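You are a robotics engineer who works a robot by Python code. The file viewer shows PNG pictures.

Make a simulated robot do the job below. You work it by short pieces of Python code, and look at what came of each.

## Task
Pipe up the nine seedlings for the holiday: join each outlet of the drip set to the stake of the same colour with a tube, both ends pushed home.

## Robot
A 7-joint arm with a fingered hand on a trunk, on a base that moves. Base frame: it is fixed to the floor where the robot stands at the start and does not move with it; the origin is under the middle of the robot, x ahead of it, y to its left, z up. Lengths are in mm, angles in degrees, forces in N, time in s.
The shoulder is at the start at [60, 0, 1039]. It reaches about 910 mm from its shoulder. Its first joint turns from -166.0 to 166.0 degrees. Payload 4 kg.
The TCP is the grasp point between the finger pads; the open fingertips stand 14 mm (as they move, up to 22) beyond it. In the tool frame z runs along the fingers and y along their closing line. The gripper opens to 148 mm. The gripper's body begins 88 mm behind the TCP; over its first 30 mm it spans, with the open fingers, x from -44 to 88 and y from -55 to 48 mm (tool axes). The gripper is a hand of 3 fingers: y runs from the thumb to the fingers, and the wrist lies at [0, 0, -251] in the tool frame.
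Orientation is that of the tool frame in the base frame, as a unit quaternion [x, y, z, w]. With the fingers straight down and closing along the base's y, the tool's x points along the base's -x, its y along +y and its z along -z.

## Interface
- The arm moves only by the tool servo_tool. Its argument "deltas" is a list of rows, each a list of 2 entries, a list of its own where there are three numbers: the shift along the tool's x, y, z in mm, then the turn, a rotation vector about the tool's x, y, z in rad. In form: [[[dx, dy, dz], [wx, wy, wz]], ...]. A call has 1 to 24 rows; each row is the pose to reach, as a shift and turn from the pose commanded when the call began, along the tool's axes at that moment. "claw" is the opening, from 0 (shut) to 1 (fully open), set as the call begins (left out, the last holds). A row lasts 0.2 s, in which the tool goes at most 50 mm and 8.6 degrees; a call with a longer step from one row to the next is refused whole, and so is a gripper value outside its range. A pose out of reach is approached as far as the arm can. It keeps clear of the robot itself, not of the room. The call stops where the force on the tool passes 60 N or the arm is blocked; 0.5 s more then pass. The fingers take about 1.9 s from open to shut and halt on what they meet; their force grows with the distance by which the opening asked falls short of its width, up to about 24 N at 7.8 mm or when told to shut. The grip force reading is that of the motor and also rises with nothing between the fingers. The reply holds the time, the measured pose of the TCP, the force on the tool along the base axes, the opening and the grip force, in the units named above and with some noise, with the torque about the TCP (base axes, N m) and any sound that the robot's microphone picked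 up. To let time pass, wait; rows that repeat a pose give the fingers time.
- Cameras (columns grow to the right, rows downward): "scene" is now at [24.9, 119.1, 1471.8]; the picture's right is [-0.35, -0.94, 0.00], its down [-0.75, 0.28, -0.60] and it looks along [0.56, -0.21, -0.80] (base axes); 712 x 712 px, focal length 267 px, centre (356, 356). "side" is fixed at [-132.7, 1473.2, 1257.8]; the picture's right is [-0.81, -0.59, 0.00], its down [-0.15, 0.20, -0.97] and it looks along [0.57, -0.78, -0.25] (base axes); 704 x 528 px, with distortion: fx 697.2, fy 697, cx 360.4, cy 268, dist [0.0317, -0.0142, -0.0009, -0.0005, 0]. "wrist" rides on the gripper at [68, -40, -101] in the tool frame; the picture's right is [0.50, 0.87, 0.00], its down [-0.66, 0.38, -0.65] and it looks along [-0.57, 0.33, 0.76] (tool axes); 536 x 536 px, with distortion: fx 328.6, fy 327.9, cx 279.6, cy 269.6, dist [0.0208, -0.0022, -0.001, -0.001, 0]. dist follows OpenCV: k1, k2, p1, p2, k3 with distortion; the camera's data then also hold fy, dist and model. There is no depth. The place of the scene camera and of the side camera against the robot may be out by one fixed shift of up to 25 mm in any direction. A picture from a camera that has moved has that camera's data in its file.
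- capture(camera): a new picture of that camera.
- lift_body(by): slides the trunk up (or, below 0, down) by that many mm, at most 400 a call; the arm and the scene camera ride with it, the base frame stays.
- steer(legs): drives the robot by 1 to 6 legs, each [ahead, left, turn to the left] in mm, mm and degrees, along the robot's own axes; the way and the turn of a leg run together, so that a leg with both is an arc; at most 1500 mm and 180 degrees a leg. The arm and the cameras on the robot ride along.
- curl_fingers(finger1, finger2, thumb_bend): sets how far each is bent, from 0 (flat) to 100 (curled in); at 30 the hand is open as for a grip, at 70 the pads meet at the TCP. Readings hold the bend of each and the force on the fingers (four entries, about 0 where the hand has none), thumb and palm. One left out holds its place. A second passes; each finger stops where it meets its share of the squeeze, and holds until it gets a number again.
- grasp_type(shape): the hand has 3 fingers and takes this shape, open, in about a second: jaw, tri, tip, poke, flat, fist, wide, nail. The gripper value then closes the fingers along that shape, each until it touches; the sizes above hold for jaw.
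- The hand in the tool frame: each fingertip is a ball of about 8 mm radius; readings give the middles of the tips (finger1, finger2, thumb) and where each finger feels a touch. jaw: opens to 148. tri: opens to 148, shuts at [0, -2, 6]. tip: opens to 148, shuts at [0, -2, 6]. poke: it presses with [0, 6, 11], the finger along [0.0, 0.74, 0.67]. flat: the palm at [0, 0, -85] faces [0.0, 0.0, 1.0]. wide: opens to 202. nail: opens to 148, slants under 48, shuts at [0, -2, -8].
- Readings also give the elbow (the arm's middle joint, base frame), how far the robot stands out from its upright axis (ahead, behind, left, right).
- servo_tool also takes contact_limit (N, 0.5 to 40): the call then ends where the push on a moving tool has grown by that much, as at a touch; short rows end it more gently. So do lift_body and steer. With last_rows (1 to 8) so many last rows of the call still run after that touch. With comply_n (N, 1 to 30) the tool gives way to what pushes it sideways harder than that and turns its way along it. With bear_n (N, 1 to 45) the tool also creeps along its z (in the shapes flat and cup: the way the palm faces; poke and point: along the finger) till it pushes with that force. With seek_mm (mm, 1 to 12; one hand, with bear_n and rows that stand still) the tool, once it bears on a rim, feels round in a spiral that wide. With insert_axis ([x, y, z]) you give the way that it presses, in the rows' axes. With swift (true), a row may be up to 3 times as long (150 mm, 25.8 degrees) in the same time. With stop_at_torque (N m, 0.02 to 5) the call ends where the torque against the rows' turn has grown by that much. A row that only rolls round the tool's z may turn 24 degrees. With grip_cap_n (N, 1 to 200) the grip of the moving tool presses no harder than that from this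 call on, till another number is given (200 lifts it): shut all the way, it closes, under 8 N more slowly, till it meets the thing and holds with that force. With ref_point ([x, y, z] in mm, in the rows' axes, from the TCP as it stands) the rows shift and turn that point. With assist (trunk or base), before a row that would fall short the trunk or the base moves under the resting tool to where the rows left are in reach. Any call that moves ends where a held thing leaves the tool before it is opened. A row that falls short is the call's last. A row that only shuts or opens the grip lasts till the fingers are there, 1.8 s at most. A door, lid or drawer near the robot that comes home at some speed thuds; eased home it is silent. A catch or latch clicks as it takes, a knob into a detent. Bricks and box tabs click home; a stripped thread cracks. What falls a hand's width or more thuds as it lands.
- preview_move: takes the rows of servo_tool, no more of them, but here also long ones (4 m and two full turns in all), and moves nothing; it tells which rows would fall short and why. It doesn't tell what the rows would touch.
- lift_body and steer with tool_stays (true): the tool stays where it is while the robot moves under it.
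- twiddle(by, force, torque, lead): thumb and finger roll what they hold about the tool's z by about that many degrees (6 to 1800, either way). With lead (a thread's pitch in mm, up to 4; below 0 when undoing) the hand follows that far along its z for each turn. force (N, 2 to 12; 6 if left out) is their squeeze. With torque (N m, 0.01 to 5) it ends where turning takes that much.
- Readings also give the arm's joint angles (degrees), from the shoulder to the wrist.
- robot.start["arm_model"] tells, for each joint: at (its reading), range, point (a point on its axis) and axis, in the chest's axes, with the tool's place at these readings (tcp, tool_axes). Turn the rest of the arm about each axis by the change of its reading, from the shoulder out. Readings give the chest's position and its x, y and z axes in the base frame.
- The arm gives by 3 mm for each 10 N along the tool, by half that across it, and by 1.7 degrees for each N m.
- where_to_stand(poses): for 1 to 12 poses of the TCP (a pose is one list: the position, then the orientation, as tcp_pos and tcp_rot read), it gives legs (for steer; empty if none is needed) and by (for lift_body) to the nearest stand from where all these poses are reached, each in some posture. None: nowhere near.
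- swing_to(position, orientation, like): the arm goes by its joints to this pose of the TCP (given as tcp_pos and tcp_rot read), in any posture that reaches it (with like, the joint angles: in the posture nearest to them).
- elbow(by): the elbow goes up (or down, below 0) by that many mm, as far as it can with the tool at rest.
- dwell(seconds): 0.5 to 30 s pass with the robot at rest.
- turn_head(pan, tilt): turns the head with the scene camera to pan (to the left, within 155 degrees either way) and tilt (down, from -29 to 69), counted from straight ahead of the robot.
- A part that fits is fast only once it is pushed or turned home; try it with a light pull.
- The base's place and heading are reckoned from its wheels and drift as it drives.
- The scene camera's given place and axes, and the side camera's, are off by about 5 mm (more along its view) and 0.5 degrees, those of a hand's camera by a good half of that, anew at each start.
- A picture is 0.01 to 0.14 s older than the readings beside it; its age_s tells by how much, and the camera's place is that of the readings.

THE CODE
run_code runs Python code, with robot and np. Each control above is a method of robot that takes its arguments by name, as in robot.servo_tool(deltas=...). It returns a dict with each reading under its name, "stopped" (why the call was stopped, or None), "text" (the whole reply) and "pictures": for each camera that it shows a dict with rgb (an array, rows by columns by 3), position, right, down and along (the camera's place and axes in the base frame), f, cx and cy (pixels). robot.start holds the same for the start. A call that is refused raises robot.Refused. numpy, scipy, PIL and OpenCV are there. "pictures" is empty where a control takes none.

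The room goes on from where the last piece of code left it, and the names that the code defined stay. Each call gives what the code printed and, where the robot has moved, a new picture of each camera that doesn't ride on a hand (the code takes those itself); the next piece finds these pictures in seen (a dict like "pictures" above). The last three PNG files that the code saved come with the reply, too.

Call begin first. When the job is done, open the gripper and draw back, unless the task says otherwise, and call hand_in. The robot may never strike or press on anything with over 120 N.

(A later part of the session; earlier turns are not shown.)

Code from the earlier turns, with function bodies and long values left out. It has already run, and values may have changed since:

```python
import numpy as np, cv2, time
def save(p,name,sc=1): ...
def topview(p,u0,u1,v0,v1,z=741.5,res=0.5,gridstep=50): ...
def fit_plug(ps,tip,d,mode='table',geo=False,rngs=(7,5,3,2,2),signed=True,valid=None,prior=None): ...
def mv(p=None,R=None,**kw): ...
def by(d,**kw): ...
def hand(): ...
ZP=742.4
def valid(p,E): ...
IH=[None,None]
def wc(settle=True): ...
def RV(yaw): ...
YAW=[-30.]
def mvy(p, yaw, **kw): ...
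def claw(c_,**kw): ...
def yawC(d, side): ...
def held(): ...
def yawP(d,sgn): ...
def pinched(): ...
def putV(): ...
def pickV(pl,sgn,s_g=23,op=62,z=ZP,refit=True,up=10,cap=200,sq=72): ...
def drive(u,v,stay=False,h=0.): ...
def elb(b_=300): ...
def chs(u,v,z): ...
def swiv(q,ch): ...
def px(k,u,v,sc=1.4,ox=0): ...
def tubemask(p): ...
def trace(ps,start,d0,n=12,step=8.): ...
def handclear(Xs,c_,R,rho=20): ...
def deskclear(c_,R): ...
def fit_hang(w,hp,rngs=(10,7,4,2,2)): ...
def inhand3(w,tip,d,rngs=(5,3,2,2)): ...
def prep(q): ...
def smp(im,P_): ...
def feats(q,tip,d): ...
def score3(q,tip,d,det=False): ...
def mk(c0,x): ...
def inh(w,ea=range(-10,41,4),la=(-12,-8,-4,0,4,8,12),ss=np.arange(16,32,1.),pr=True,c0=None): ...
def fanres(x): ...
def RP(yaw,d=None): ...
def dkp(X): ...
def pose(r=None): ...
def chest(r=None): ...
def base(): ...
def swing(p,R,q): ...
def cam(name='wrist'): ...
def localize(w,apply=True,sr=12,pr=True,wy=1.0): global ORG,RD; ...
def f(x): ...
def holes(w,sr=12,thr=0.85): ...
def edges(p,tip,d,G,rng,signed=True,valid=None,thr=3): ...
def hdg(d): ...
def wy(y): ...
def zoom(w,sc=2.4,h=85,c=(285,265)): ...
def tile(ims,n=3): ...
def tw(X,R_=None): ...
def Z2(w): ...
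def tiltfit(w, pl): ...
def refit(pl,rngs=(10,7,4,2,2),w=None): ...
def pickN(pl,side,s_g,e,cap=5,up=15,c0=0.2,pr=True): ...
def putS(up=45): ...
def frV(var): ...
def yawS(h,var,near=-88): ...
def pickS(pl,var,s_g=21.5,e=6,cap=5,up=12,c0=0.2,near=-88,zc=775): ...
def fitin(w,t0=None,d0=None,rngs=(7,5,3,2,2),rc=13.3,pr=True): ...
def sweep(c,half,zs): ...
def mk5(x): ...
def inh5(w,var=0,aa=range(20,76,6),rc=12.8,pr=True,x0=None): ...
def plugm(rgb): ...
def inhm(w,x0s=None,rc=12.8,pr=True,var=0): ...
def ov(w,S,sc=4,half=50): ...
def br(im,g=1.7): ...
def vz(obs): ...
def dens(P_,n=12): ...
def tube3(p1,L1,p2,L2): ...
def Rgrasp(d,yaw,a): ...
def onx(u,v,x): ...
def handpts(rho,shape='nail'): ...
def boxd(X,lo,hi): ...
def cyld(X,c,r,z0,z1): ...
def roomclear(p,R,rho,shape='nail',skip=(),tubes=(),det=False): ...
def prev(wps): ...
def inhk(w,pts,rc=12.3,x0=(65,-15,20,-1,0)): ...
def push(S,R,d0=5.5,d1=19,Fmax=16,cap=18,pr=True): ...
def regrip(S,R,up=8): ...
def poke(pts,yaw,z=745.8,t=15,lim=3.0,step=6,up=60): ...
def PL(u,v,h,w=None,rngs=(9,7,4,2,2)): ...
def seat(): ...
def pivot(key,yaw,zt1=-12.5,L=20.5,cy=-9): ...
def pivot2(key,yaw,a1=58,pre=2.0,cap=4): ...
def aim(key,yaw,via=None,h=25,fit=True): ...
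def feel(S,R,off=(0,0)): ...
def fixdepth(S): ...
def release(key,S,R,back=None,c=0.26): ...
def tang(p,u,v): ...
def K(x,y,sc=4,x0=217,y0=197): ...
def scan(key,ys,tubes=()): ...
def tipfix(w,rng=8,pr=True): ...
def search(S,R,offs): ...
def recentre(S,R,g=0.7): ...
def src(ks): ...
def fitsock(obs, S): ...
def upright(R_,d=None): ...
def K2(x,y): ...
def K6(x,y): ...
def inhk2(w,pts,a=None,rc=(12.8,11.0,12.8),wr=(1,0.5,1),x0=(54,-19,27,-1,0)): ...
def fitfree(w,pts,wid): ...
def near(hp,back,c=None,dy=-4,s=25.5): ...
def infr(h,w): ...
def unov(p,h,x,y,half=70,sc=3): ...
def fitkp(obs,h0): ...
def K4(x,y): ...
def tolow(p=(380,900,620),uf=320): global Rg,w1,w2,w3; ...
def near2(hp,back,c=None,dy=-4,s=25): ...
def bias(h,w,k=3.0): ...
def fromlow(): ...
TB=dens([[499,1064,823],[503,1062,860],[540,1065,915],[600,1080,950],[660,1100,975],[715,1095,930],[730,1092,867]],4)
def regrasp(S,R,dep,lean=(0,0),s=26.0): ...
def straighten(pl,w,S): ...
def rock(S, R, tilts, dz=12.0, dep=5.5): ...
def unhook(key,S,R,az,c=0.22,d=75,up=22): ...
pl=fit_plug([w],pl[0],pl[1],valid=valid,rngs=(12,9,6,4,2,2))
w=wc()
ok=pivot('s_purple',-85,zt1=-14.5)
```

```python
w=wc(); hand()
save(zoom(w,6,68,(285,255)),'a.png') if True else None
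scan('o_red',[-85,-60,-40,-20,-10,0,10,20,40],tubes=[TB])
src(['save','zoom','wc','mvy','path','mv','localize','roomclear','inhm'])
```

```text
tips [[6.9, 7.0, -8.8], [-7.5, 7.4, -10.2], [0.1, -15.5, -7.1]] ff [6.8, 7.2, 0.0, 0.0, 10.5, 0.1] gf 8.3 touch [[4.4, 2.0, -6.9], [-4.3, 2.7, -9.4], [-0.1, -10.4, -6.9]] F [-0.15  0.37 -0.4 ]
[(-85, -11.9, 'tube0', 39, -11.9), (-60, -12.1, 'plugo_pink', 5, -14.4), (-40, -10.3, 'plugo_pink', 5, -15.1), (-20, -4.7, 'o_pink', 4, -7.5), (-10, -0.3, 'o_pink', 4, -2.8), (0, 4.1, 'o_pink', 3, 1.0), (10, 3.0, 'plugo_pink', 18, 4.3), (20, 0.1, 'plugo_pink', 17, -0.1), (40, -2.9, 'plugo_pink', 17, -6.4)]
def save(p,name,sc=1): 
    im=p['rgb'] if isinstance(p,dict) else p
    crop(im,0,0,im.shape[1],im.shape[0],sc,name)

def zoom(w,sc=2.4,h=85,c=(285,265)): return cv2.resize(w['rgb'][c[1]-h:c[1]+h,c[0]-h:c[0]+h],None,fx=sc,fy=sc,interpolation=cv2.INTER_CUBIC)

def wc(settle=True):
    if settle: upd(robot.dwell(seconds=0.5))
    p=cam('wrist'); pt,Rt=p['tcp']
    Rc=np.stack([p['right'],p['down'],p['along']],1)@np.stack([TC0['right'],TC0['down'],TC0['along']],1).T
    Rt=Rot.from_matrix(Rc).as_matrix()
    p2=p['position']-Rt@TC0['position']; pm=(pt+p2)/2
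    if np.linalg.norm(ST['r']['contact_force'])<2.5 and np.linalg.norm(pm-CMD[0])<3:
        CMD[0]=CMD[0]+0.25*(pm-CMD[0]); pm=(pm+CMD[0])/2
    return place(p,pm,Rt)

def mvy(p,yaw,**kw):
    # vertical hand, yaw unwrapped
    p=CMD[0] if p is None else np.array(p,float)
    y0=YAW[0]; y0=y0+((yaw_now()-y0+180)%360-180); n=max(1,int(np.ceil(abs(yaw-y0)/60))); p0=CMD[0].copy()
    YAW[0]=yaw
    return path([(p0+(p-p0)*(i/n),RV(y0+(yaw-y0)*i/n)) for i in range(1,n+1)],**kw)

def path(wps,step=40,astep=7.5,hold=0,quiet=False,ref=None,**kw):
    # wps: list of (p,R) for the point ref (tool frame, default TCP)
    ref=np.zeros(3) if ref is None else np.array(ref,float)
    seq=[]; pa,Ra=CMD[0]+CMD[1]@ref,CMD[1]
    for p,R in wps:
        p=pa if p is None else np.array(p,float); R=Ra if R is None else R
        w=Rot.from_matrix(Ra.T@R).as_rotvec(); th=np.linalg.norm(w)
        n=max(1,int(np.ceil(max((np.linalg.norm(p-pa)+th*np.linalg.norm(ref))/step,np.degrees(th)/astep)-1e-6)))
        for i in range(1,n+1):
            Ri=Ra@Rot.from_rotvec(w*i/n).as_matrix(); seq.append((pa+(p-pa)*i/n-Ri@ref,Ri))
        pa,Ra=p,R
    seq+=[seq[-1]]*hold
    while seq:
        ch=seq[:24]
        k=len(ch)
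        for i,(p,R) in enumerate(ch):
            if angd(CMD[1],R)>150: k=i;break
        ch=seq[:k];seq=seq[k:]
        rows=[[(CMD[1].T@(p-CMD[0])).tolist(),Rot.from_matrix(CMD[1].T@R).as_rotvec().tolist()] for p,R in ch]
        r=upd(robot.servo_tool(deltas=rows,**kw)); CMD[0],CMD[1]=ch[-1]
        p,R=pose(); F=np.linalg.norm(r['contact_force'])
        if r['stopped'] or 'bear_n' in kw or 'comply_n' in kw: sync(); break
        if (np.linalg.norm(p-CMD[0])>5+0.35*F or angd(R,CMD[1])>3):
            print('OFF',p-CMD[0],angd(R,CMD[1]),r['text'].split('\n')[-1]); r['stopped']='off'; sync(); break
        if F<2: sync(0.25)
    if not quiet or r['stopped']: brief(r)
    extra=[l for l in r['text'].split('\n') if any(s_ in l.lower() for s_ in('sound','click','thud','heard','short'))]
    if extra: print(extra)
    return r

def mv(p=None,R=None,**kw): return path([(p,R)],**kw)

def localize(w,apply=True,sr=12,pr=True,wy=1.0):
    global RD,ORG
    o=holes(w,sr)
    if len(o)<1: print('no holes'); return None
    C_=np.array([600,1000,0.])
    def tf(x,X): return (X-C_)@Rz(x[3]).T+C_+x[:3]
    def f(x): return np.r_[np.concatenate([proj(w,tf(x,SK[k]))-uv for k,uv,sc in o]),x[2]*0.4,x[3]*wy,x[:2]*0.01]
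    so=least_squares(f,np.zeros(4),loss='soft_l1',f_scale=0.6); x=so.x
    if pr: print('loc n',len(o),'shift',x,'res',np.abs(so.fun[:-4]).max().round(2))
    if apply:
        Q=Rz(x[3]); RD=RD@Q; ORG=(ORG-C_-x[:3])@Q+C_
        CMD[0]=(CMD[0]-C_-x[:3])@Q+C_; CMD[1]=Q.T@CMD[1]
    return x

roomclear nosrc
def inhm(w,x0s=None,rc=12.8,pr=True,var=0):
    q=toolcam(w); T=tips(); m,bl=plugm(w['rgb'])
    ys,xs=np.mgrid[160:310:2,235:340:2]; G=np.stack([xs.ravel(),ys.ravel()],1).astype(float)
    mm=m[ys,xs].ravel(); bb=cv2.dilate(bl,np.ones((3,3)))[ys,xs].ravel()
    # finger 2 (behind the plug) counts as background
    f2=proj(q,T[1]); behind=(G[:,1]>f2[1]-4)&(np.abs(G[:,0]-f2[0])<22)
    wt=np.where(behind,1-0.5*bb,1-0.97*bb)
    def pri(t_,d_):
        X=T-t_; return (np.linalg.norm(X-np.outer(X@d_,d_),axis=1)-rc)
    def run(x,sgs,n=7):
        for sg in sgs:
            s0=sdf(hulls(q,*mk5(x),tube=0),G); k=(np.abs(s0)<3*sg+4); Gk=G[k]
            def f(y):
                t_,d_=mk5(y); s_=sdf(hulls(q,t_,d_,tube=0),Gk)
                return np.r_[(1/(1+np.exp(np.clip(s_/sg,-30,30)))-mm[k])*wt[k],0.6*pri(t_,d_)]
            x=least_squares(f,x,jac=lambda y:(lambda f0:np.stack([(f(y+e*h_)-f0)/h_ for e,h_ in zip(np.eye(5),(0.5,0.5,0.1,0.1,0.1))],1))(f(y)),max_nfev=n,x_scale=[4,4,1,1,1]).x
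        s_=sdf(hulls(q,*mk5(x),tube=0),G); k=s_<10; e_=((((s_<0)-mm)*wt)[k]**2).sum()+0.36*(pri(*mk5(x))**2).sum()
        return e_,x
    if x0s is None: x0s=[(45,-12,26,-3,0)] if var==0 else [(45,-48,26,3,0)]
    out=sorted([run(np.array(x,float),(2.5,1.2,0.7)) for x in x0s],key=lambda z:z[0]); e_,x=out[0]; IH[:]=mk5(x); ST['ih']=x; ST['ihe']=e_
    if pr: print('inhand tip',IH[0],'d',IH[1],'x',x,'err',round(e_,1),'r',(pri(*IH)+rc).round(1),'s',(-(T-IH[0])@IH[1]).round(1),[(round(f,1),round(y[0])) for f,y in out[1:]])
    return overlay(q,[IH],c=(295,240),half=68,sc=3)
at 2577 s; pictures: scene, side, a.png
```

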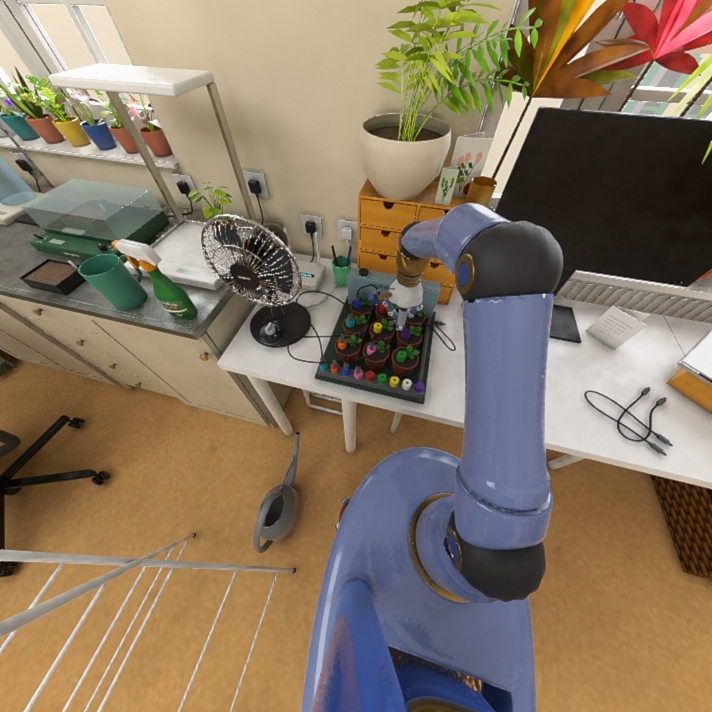

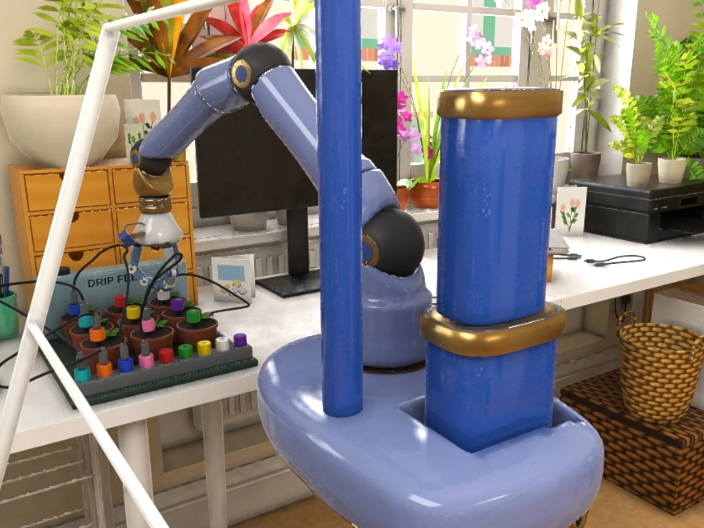

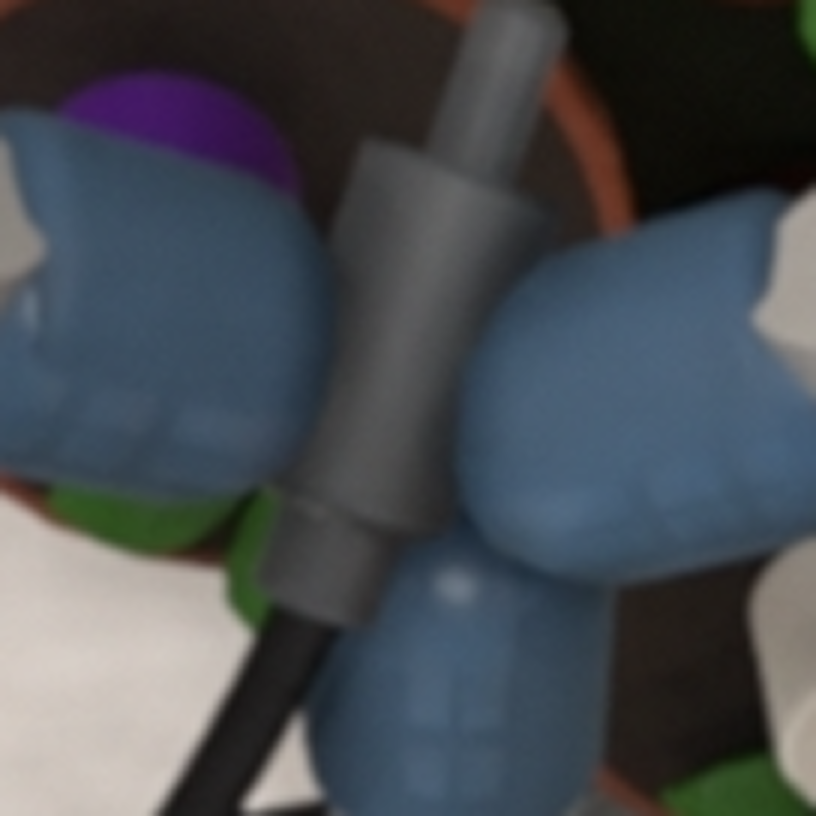

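```python
r=mvy((610,900,930),-85,step=25,quiet=True)
r=mvy((540,880,930),-40,step=25,quiet=True)
drive(0,760,stay=True)
R=RP(5); YAW[0]=5
r=mv(np.array([495,905,850]),R,ref=IH[0],step=22)
w=wc(); hand(); localize(w)
save(zoom(w,6,68,(285,255)),'a.png'); save(w,'b.png')
```

```text
base (array([ -2.4 , 760.43]), 0.0383148755140823) None
t 2586.4 pos [502.28 908.92 874.92] F [-0.56  0.32 -0.8 ] w 6.9 gf 12.1 q [-88, 47, -74, 143, -36, -40, -14] stop None 
  tips [[6.0, 7.8, -8.8], [-5.8, 7.8, -9.0], [-0.3, -13.8, -5.8]] ff [11.0, 10.3, 0.0, 0.1, 13.6, 0.1] gf 11.8 touch [[2.9, 2.9, -6.9], [-2.7, 3.4, -7.3], [0.0, -9.0, -7.6]] F [-0.43 -0.82 -0.2 ]
loc n 4 shift [ 2.04 -0.89  1.35 -0.22] res 0.16
at 2588 s; pictures: scene, side, a.png, b.png
```

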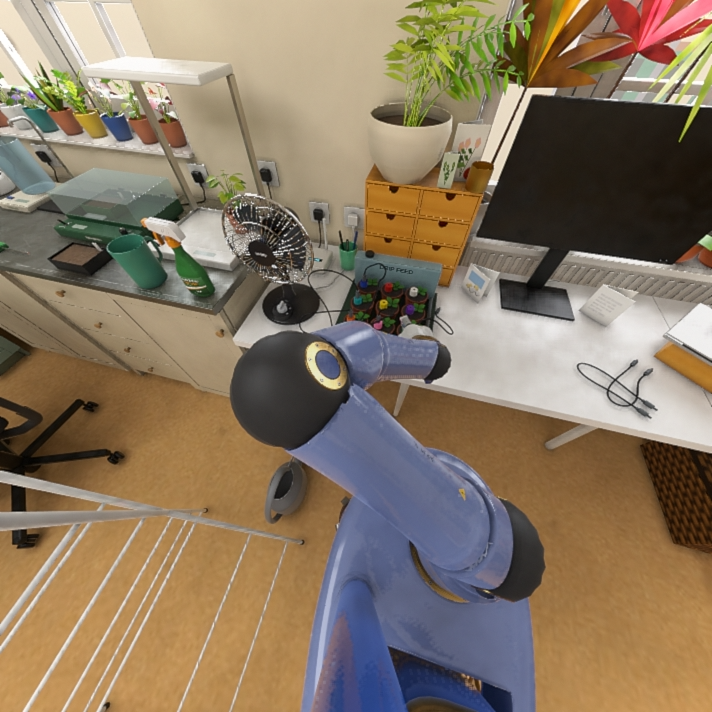

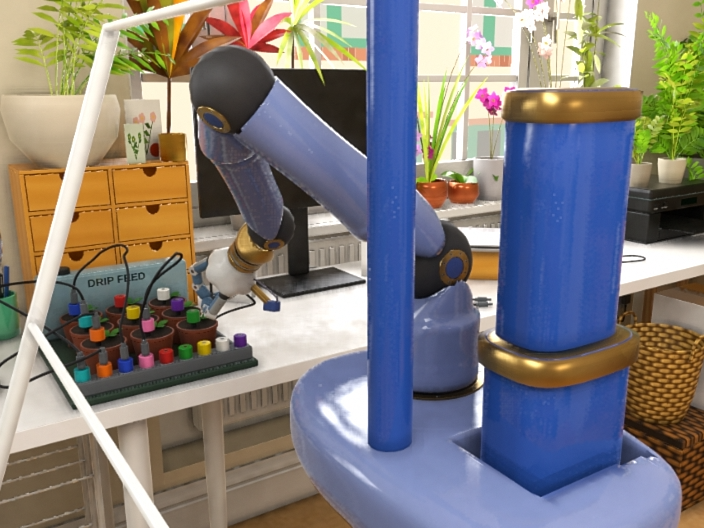

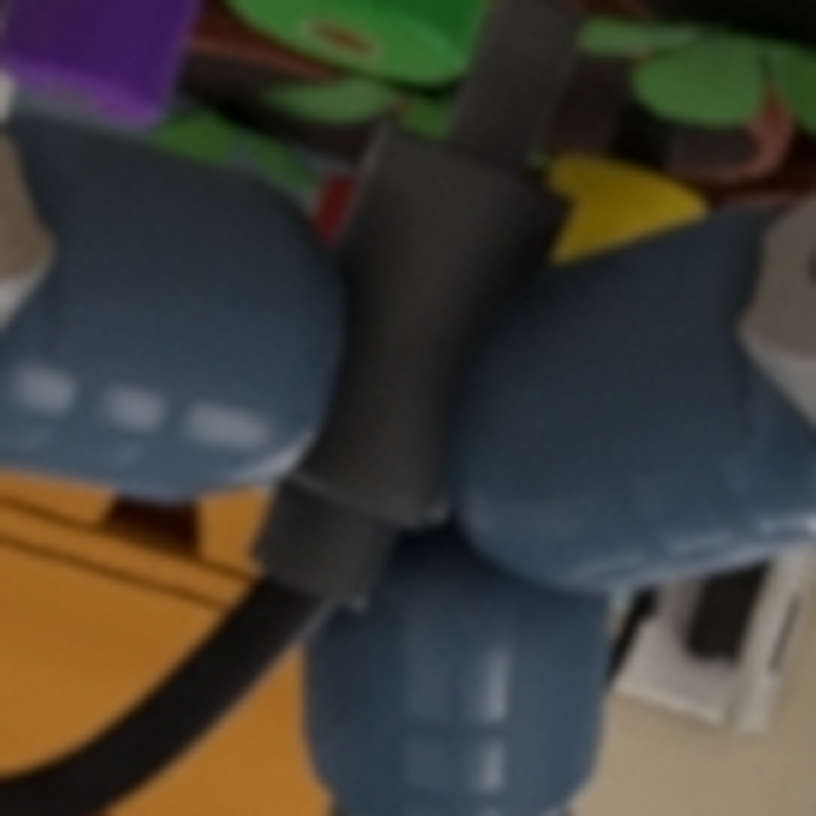

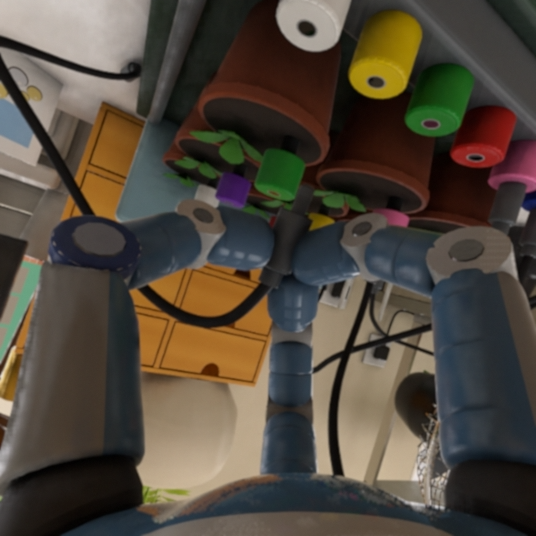

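```python
save(br(zoom(w,4,75,(285,245)),1.8),'a.png'); print(K4((0,0)),K4((600,600)))
```

```text
Traceback (most recent call last):
  File "code297", line 1, in <module>
    save(br(zoom(w,4,75,(285,245)),1.8),'a.png'); print(K4((0,0)),K4((600,600)))
                                                        ~~^^^^^^^
TypeError: K4() missing 1 required positional argument: 'y'
at 2588 s; pictures: a.png
```

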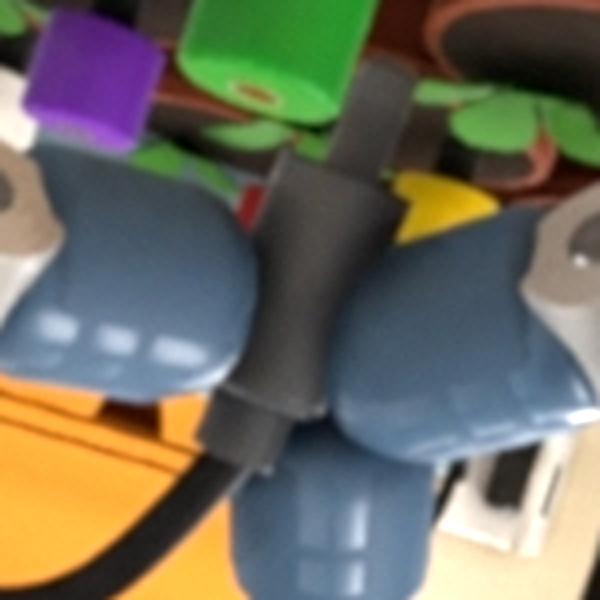

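```python
im1=inhk2(w,[(0.5,K4(386,68)),(32.3,K4(273,400)),(38.6,K4(237,455))],a=None,rc=(11.5,)*3,wr=(1,1,1),x0=(38,-7,23,-6,0))
im2=inhk2(w,[(0.5,K4(386,68)),(32.3,K4(273,400)),(38.6,K4(237,455))],a=35,rc=(12,11,12),wr=(1,0.5,1),x0=(38,-7,23,-6,0))
save(br(np.hstack([im1,im2]),1.6),'a.png')
scan('o_red',[-10,0,5,10,20],tubes=[TB])
```

```text
inhand tip [24.03 -5.76  9.64] d [ 0.81 -0.08  0.58] x [35.4  -5.29 30.45 -3.52  0.61] res [ 0.5  0.2 -1.5 -1.1  1.6  1.1  1.  -0.4 -1.2  0. ] s [26.3 36.  28.1] r [12.5 11.1 10.3] dist 123.9
inhand tip [23.71 -5.6  10.07] d [ 0.82 -0.08  0.57] x [34.57 -5.62 30.42 -3.25  1.59] res [ 0.3  0.5 -1.4 -1.2  1.8  0.8  0.6 -0.2 -1.5 -0.2] s [26.3 36.1 28. ] r [12.6 10.6 10.5] dist 124.4
[(-10, 1.3, 'o_pink', 4, -1.3), (0, 5.6, 'plugo_pink', 17, 2.7), (5, 4.5, 'plugo_pink', 17, 4.7), (10, 3.5, 'plugo_pink', 17, 3.2), (20, 2.1, 'plugo_pink', 17, 0.5)]
at 2588 s; pictures: a.png
```

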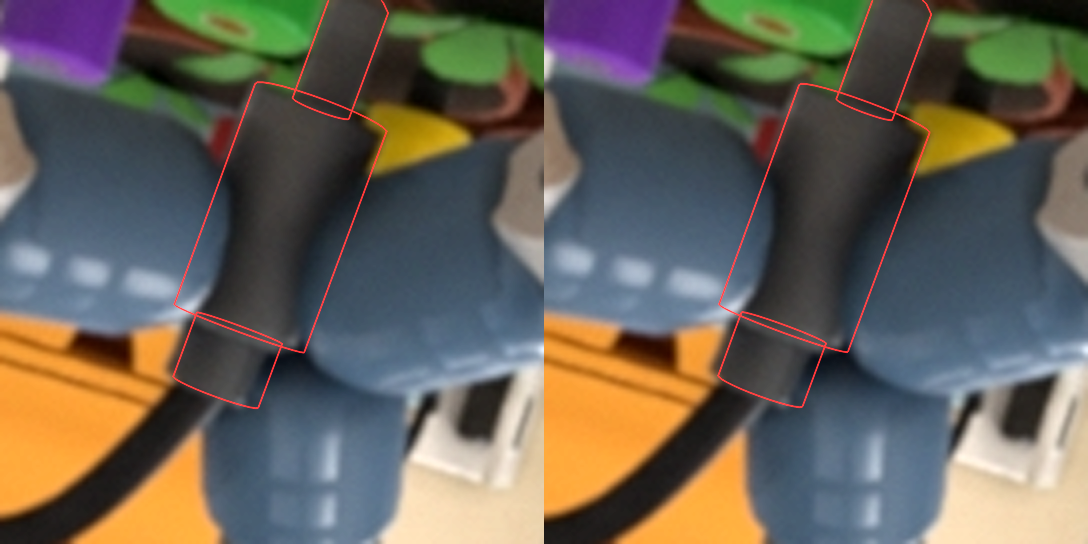

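```python
S,R,im=aim('o_red',3,via=[(497,950,825)],h=18)
e,im2=feel(S,R)
save(np.hstack([im,im2]),'a.png'); save(wc(),'b.png')
```

```text
clear (4.9, 'plugo_pink', 17)
loc n 2 shift [-0.42  0.16  0.18  0.07] res 0.07
loc n 2 shift [ 0.14 -0.86  0.41 -0.  ] res 0.01
  tips [[6.0, 7.8, -8.8], [-5.8, 7.8, -9.0], [-0.3, -13.8, -5.8]] ff [11.4, 10.5, 0.0, 0.0, 13.6, 0.1] gf 11.9 touch [[2.6, 3.2, -6.8], [-3.3, 1.8, -7.9], [0.1, -10.4, -7.1]] F [ 0.02  0.22 -0.1 ]
t 2598.3 pos [505.02 999.32 816.78] F [-0.48  0.13 -1.5 ] w 6.2 gf 12.3 q [-96, 65, -64, 134, -12, -33, -8] stop stopped in row 10: the force on the tool changed by as much as was asked; the commanded pose now lies on the row's line, as far along as the tool got 
tip [ 1.05  1.81 -3.01] F [-0.48  0.13 -1.5 ]
at 2599 s; pictures: scene, side, a.png, b.png
```

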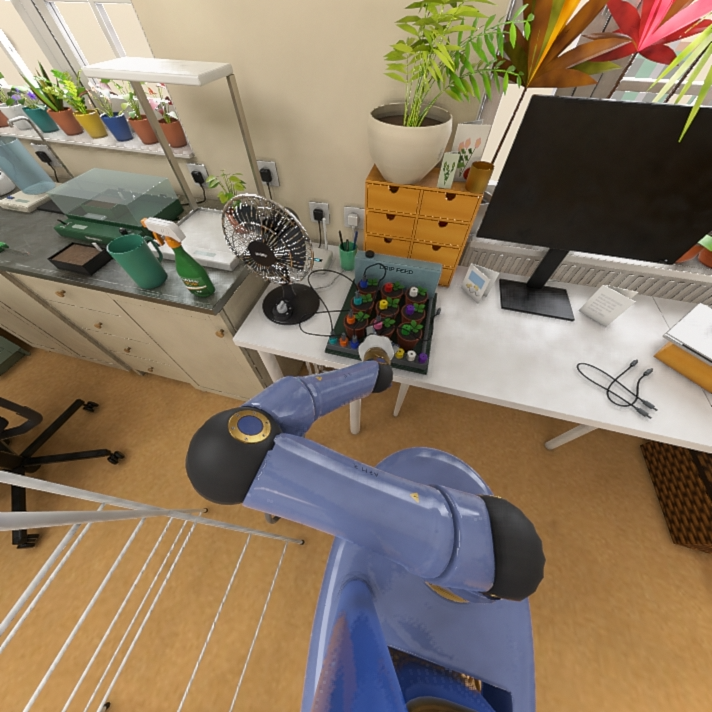

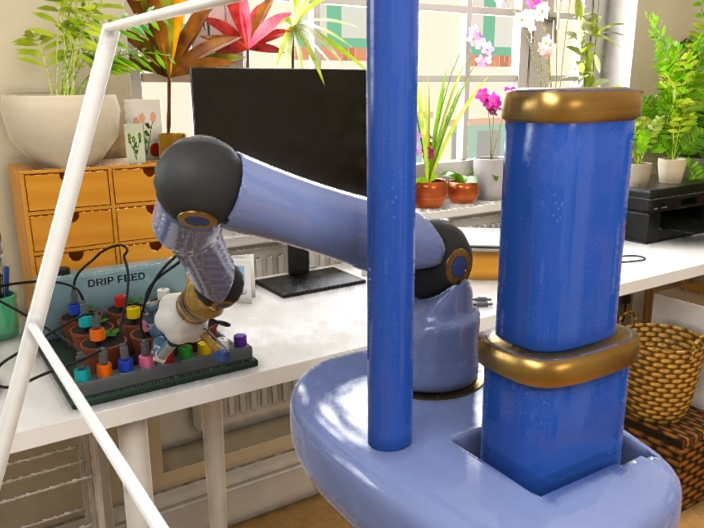

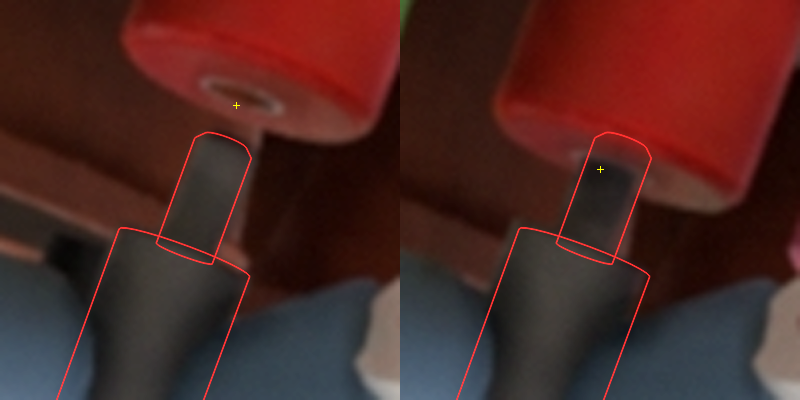

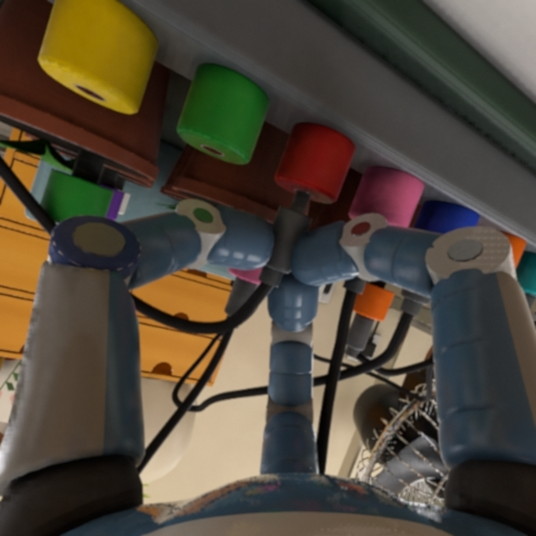

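```python
recentre(S,R)
ok=push(S,R)
w=wc(); save(br(zoom(w,4,75,(285,245)),1.6),'a.png')
```

```text
['heard: snap']
snap [(5.5, -4.1, 3.0), (7.0, -4.3, 3.6), (8.5, -7.1, 7.0), (10.0, -7.0, 9.2), (11.5, -7.8, 10.9), (13.0, -10.4, 8.7), (14.5, -11.8, 7.9), (16.0, -12.5, 14.0)] F [ 0.83  1.41 14.  ]
  tips [[4.6, 7.5, -9.6], [-7.1, 6.9, -10.3], [-0.3, -13.8, -5.8]] ff [23.0, 24.0, 0.0, 0.0, 21.6, 0.1] gf 17.9 touch [[1.7, 3.8, -5.7], [-3.5, 3.5, -7.2], [0.8, -10.5, -5.9]] F [ 0.83  1.41 14.  ]
at 2606 s; pictures: scene, side, a.png
```

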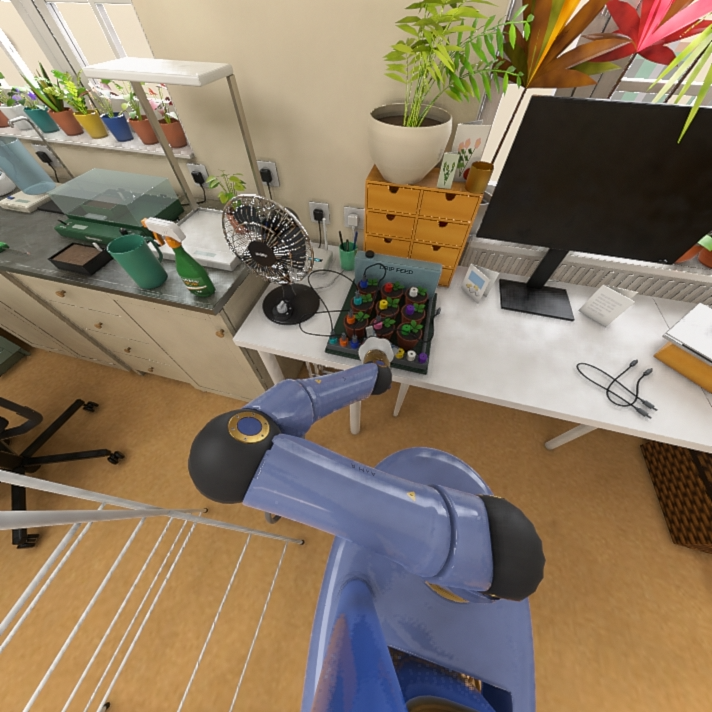

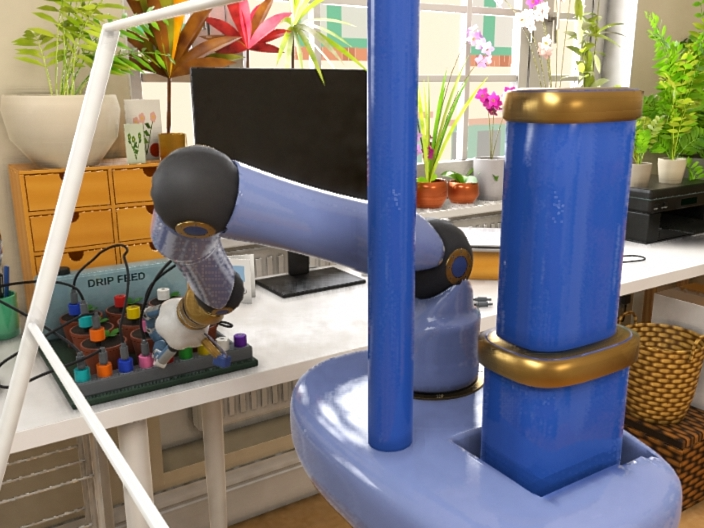

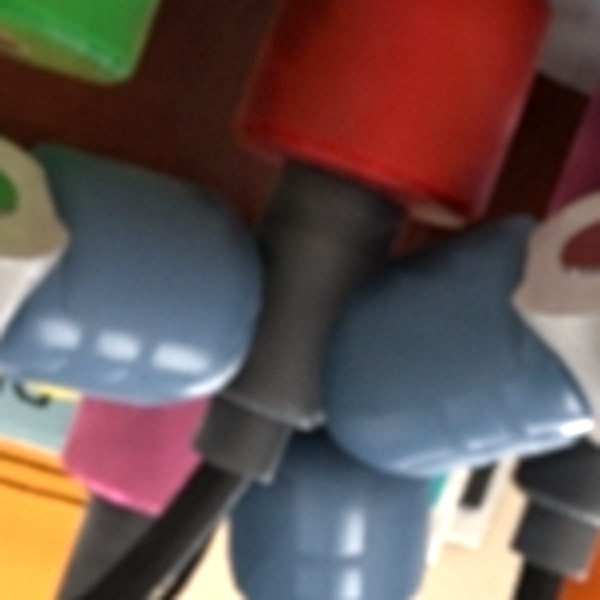

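```python
release('o_red',S,R,back=185,c=0.22)
w=wc(); save(w,'a.png'); print(pose()[0])
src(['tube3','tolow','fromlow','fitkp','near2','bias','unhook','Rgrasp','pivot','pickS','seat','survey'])
```

```text
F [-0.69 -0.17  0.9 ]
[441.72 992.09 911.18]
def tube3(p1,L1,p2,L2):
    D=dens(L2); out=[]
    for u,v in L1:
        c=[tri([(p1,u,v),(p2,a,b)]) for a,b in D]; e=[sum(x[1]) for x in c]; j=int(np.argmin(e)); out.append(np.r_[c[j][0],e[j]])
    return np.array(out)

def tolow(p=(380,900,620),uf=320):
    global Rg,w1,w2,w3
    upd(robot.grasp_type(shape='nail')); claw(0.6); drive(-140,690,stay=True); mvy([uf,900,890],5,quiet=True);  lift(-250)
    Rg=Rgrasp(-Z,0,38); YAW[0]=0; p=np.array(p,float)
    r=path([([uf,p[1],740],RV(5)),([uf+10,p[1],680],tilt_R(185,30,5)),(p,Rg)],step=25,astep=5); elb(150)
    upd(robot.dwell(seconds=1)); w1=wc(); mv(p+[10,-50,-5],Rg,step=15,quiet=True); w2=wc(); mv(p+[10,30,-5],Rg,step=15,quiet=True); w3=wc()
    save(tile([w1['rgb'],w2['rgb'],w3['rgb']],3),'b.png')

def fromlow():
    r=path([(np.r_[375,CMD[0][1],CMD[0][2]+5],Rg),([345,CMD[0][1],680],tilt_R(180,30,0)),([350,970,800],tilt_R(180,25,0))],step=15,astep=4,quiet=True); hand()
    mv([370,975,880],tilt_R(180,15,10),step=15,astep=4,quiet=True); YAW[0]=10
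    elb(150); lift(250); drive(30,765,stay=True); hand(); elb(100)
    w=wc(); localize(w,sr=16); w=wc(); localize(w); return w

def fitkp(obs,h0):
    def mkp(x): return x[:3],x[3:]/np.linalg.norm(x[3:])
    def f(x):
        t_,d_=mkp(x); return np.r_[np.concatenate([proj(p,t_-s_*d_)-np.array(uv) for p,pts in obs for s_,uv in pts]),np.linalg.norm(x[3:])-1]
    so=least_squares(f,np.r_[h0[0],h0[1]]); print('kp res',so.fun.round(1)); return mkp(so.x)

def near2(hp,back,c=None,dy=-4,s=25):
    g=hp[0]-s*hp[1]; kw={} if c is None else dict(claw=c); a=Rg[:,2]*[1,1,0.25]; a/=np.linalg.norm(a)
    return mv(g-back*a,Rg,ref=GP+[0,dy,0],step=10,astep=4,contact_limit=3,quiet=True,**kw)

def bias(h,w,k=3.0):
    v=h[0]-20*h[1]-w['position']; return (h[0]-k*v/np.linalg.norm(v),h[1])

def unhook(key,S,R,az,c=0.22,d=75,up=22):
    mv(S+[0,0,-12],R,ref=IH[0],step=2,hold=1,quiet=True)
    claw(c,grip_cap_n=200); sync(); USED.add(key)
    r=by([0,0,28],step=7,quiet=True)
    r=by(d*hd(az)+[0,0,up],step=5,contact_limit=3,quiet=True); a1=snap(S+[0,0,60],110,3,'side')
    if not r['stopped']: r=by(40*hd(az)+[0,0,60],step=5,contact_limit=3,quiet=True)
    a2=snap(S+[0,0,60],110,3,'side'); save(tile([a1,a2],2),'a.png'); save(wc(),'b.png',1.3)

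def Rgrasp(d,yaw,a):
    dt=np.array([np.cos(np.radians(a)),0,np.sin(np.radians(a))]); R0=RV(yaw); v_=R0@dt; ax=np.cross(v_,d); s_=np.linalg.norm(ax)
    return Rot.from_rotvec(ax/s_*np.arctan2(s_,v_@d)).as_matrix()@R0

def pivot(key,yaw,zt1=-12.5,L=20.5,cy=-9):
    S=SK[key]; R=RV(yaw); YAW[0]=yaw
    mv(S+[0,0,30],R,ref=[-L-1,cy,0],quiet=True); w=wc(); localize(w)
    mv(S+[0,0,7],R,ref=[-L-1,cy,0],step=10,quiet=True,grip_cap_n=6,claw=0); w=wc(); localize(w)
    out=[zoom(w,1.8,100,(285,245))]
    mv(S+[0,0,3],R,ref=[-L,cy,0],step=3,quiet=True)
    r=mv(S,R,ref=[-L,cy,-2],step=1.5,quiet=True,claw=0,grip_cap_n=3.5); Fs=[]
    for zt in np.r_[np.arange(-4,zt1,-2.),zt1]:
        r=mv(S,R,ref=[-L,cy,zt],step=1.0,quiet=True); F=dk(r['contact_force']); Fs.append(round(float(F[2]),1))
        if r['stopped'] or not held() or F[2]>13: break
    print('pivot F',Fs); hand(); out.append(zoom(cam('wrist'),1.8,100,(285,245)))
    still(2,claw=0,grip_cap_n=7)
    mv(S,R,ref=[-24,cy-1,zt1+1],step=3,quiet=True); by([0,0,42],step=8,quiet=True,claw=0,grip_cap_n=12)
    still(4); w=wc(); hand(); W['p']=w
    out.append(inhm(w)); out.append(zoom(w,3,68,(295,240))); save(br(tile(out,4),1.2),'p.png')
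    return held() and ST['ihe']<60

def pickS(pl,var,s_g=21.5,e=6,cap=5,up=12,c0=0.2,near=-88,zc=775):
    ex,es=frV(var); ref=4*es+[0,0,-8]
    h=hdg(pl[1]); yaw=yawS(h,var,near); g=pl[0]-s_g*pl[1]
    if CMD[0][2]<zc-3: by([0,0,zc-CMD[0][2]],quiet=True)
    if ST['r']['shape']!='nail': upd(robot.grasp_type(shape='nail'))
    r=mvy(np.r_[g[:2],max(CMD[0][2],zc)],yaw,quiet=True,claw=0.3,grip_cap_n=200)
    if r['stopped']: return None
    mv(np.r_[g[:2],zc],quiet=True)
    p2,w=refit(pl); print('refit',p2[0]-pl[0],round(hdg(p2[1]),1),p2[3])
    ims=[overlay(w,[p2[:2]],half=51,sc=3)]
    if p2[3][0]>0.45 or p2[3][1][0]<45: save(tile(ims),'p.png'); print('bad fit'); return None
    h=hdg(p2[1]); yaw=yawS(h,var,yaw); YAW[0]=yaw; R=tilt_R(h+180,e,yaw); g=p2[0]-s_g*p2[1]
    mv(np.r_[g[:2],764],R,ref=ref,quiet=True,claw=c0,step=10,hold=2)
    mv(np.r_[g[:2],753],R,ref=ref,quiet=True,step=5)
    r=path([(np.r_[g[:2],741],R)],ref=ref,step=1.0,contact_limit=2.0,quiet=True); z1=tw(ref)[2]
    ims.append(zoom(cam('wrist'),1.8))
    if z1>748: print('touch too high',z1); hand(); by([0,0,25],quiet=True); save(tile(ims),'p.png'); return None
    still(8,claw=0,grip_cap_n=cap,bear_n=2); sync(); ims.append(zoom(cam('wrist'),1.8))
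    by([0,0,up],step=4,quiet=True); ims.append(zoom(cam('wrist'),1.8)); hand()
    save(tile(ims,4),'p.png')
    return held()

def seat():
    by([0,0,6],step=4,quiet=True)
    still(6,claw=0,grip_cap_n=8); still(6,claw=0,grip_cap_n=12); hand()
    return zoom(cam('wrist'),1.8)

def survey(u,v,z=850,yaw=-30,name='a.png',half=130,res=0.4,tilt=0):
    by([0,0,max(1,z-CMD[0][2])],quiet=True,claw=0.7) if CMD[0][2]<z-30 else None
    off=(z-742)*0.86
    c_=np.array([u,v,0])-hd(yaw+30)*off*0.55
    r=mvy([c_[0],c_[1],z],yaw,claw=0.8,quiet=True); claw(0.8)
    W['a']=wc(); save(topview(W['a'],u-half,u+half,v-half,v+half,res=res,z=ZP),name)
at 2613 s; pictures: scene, side, a.png
```

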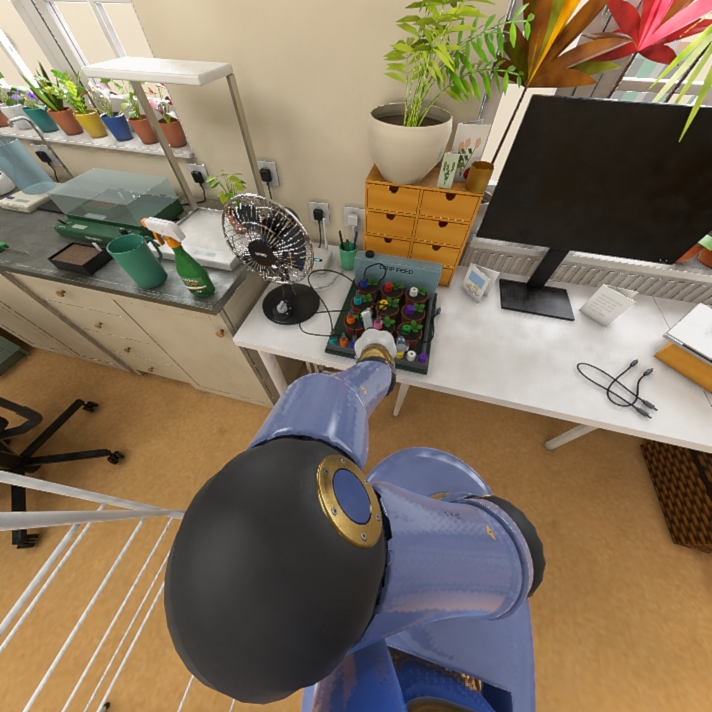

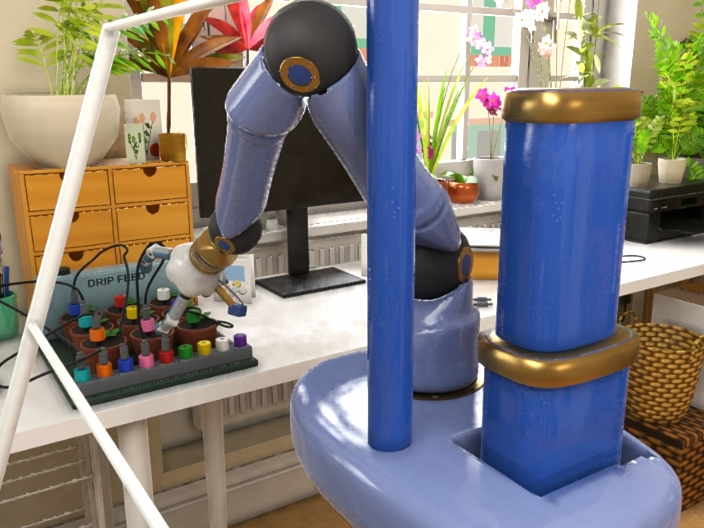

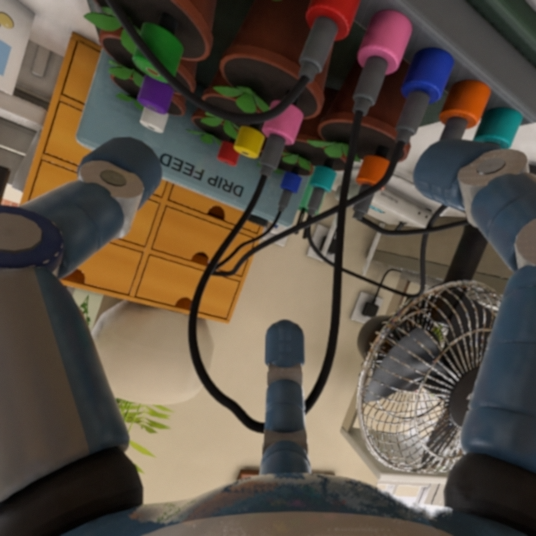

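```python
r=by([-15,-30,-10],step=10,quiet=True,contact_limit=3)
r=by([0,-80,0],step=15,quiet=True,contact_limit=3)
w1=wc(); localize(w1)
r=mv([470,820,930],RV(0),step=25,quiet=True); YAW[0]=0
w2=wc(); localize(w2)
save(tile([w1['rgb'],w2['rgb']],2),'a.png',1.3); save(topview(w2,400,700,680,980,res=0.4,z=ZP),'b.png')
```

```text
OFF [10.06 18.03  5.36] 0.23511115869222385 head pan, tilt: [14.9, 55.1]
t 2613.9 pos [436.91 979.69 906.18] F [-0.18 -0.61  0.2 ] w 99.4 gf 0.1 q [-114, 36, -75, 147, 7, -21, -44] stop off 
['out of reach, approached as far as the arm can: row 2 (row 2: joint 4 at its end (1 is at the shoulder); short by 3.0 mm and 0.0 degrees)']
OFF [ 1.06 78.7  -0.4 ] 0.11330863411852006 head pan, tilt: [14.9, 55.1]
t 2614.6 pos [437.98 978.39 905.78] F [-0.02 -0.22 -0.1 ] w 99.4 gf 0.0 q [-114, 36, -75, 147, 7, -21, -44] stop off 
['out of reach, approached as far as the arm can: row 1 (row 1: joint 4 at its end (1 is at the shoulder); short by 11.0 mm and 0.0 degrees)']
loc n 1 shift [-1.64  0.45 -0.   -0.  ] res 0.0
loc n 7 shift [ 0.42 -0.22 -1.01 -0.05] res 0.32
at 2618 s; pictures: scene, side, a.png, b.png
```

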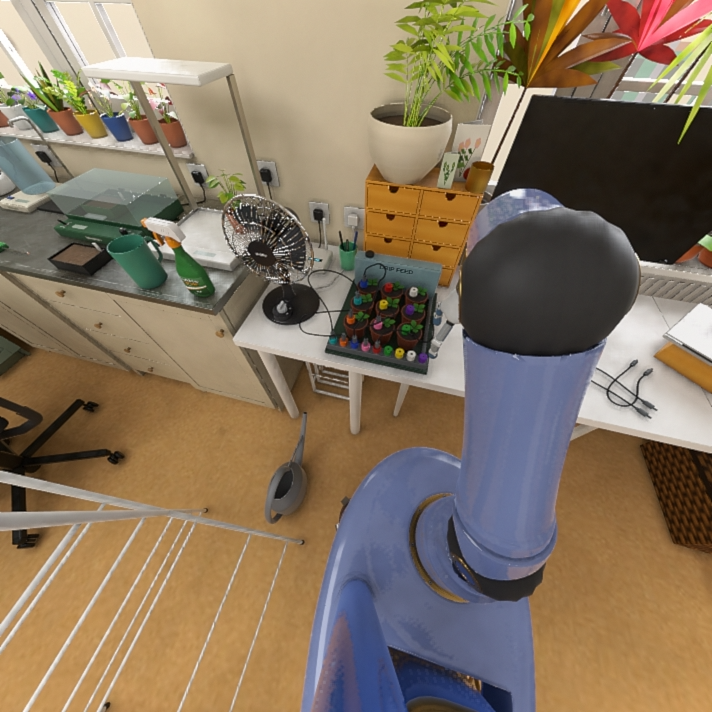

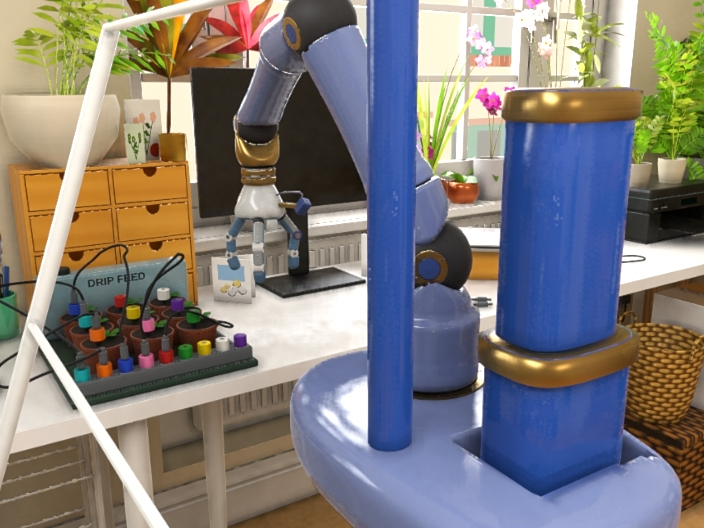

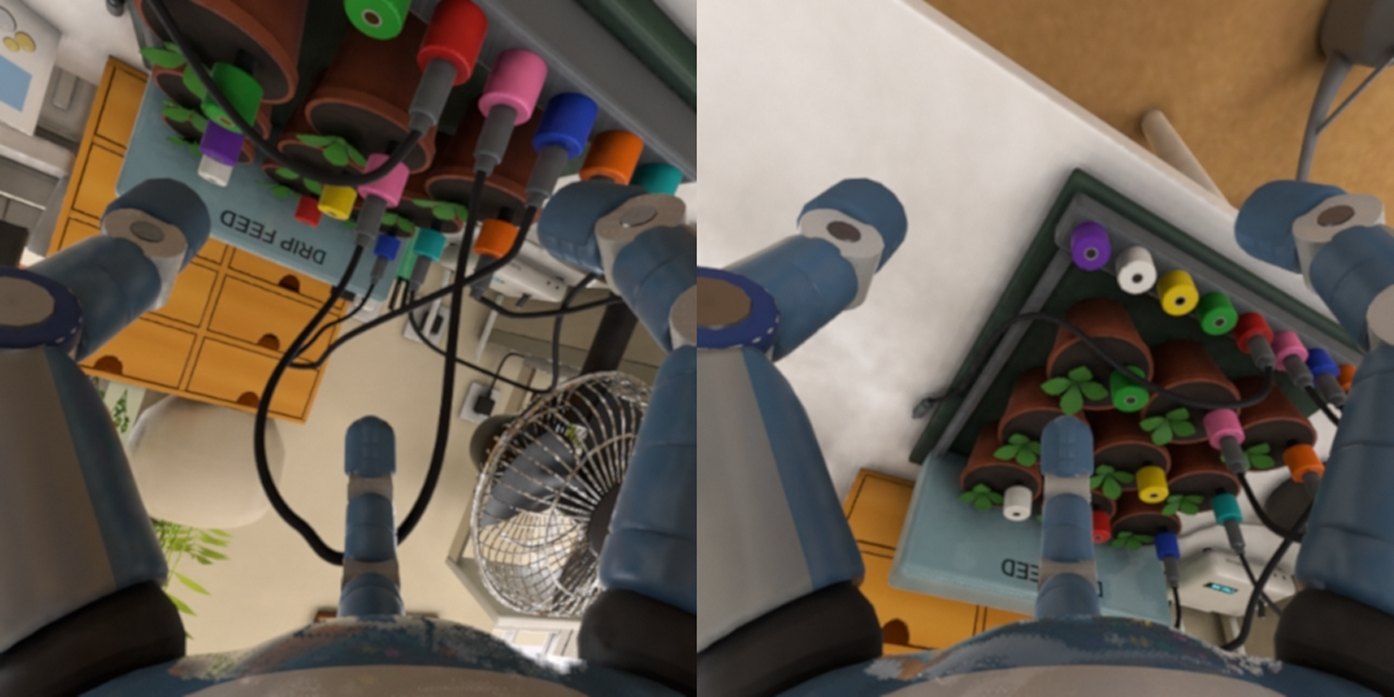

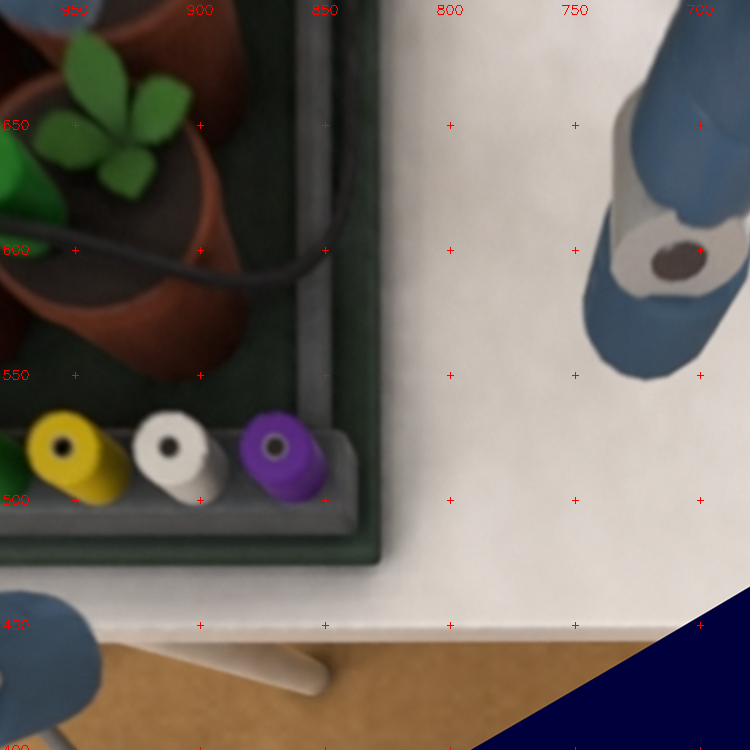

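```python
r=mvy([640,790,890],0,step=25,quiet=True); w3=wc(); localize(w3)
r=mvy([650,770,850],20,step=25,quiet=True); w4=wc()
save(tile([w3['rgb'],w4['rgb']],2),'a.png',1.3); save(br(topview(w4,560,800,720,960,res=0.3,z=ZP),1.3),'b.png')
```

```text
loc n 3 shift [ 1.36  0.33 -0.    0.17] res 0.33
at 2622 s; pictures: scene, side, a.png, b.png
```

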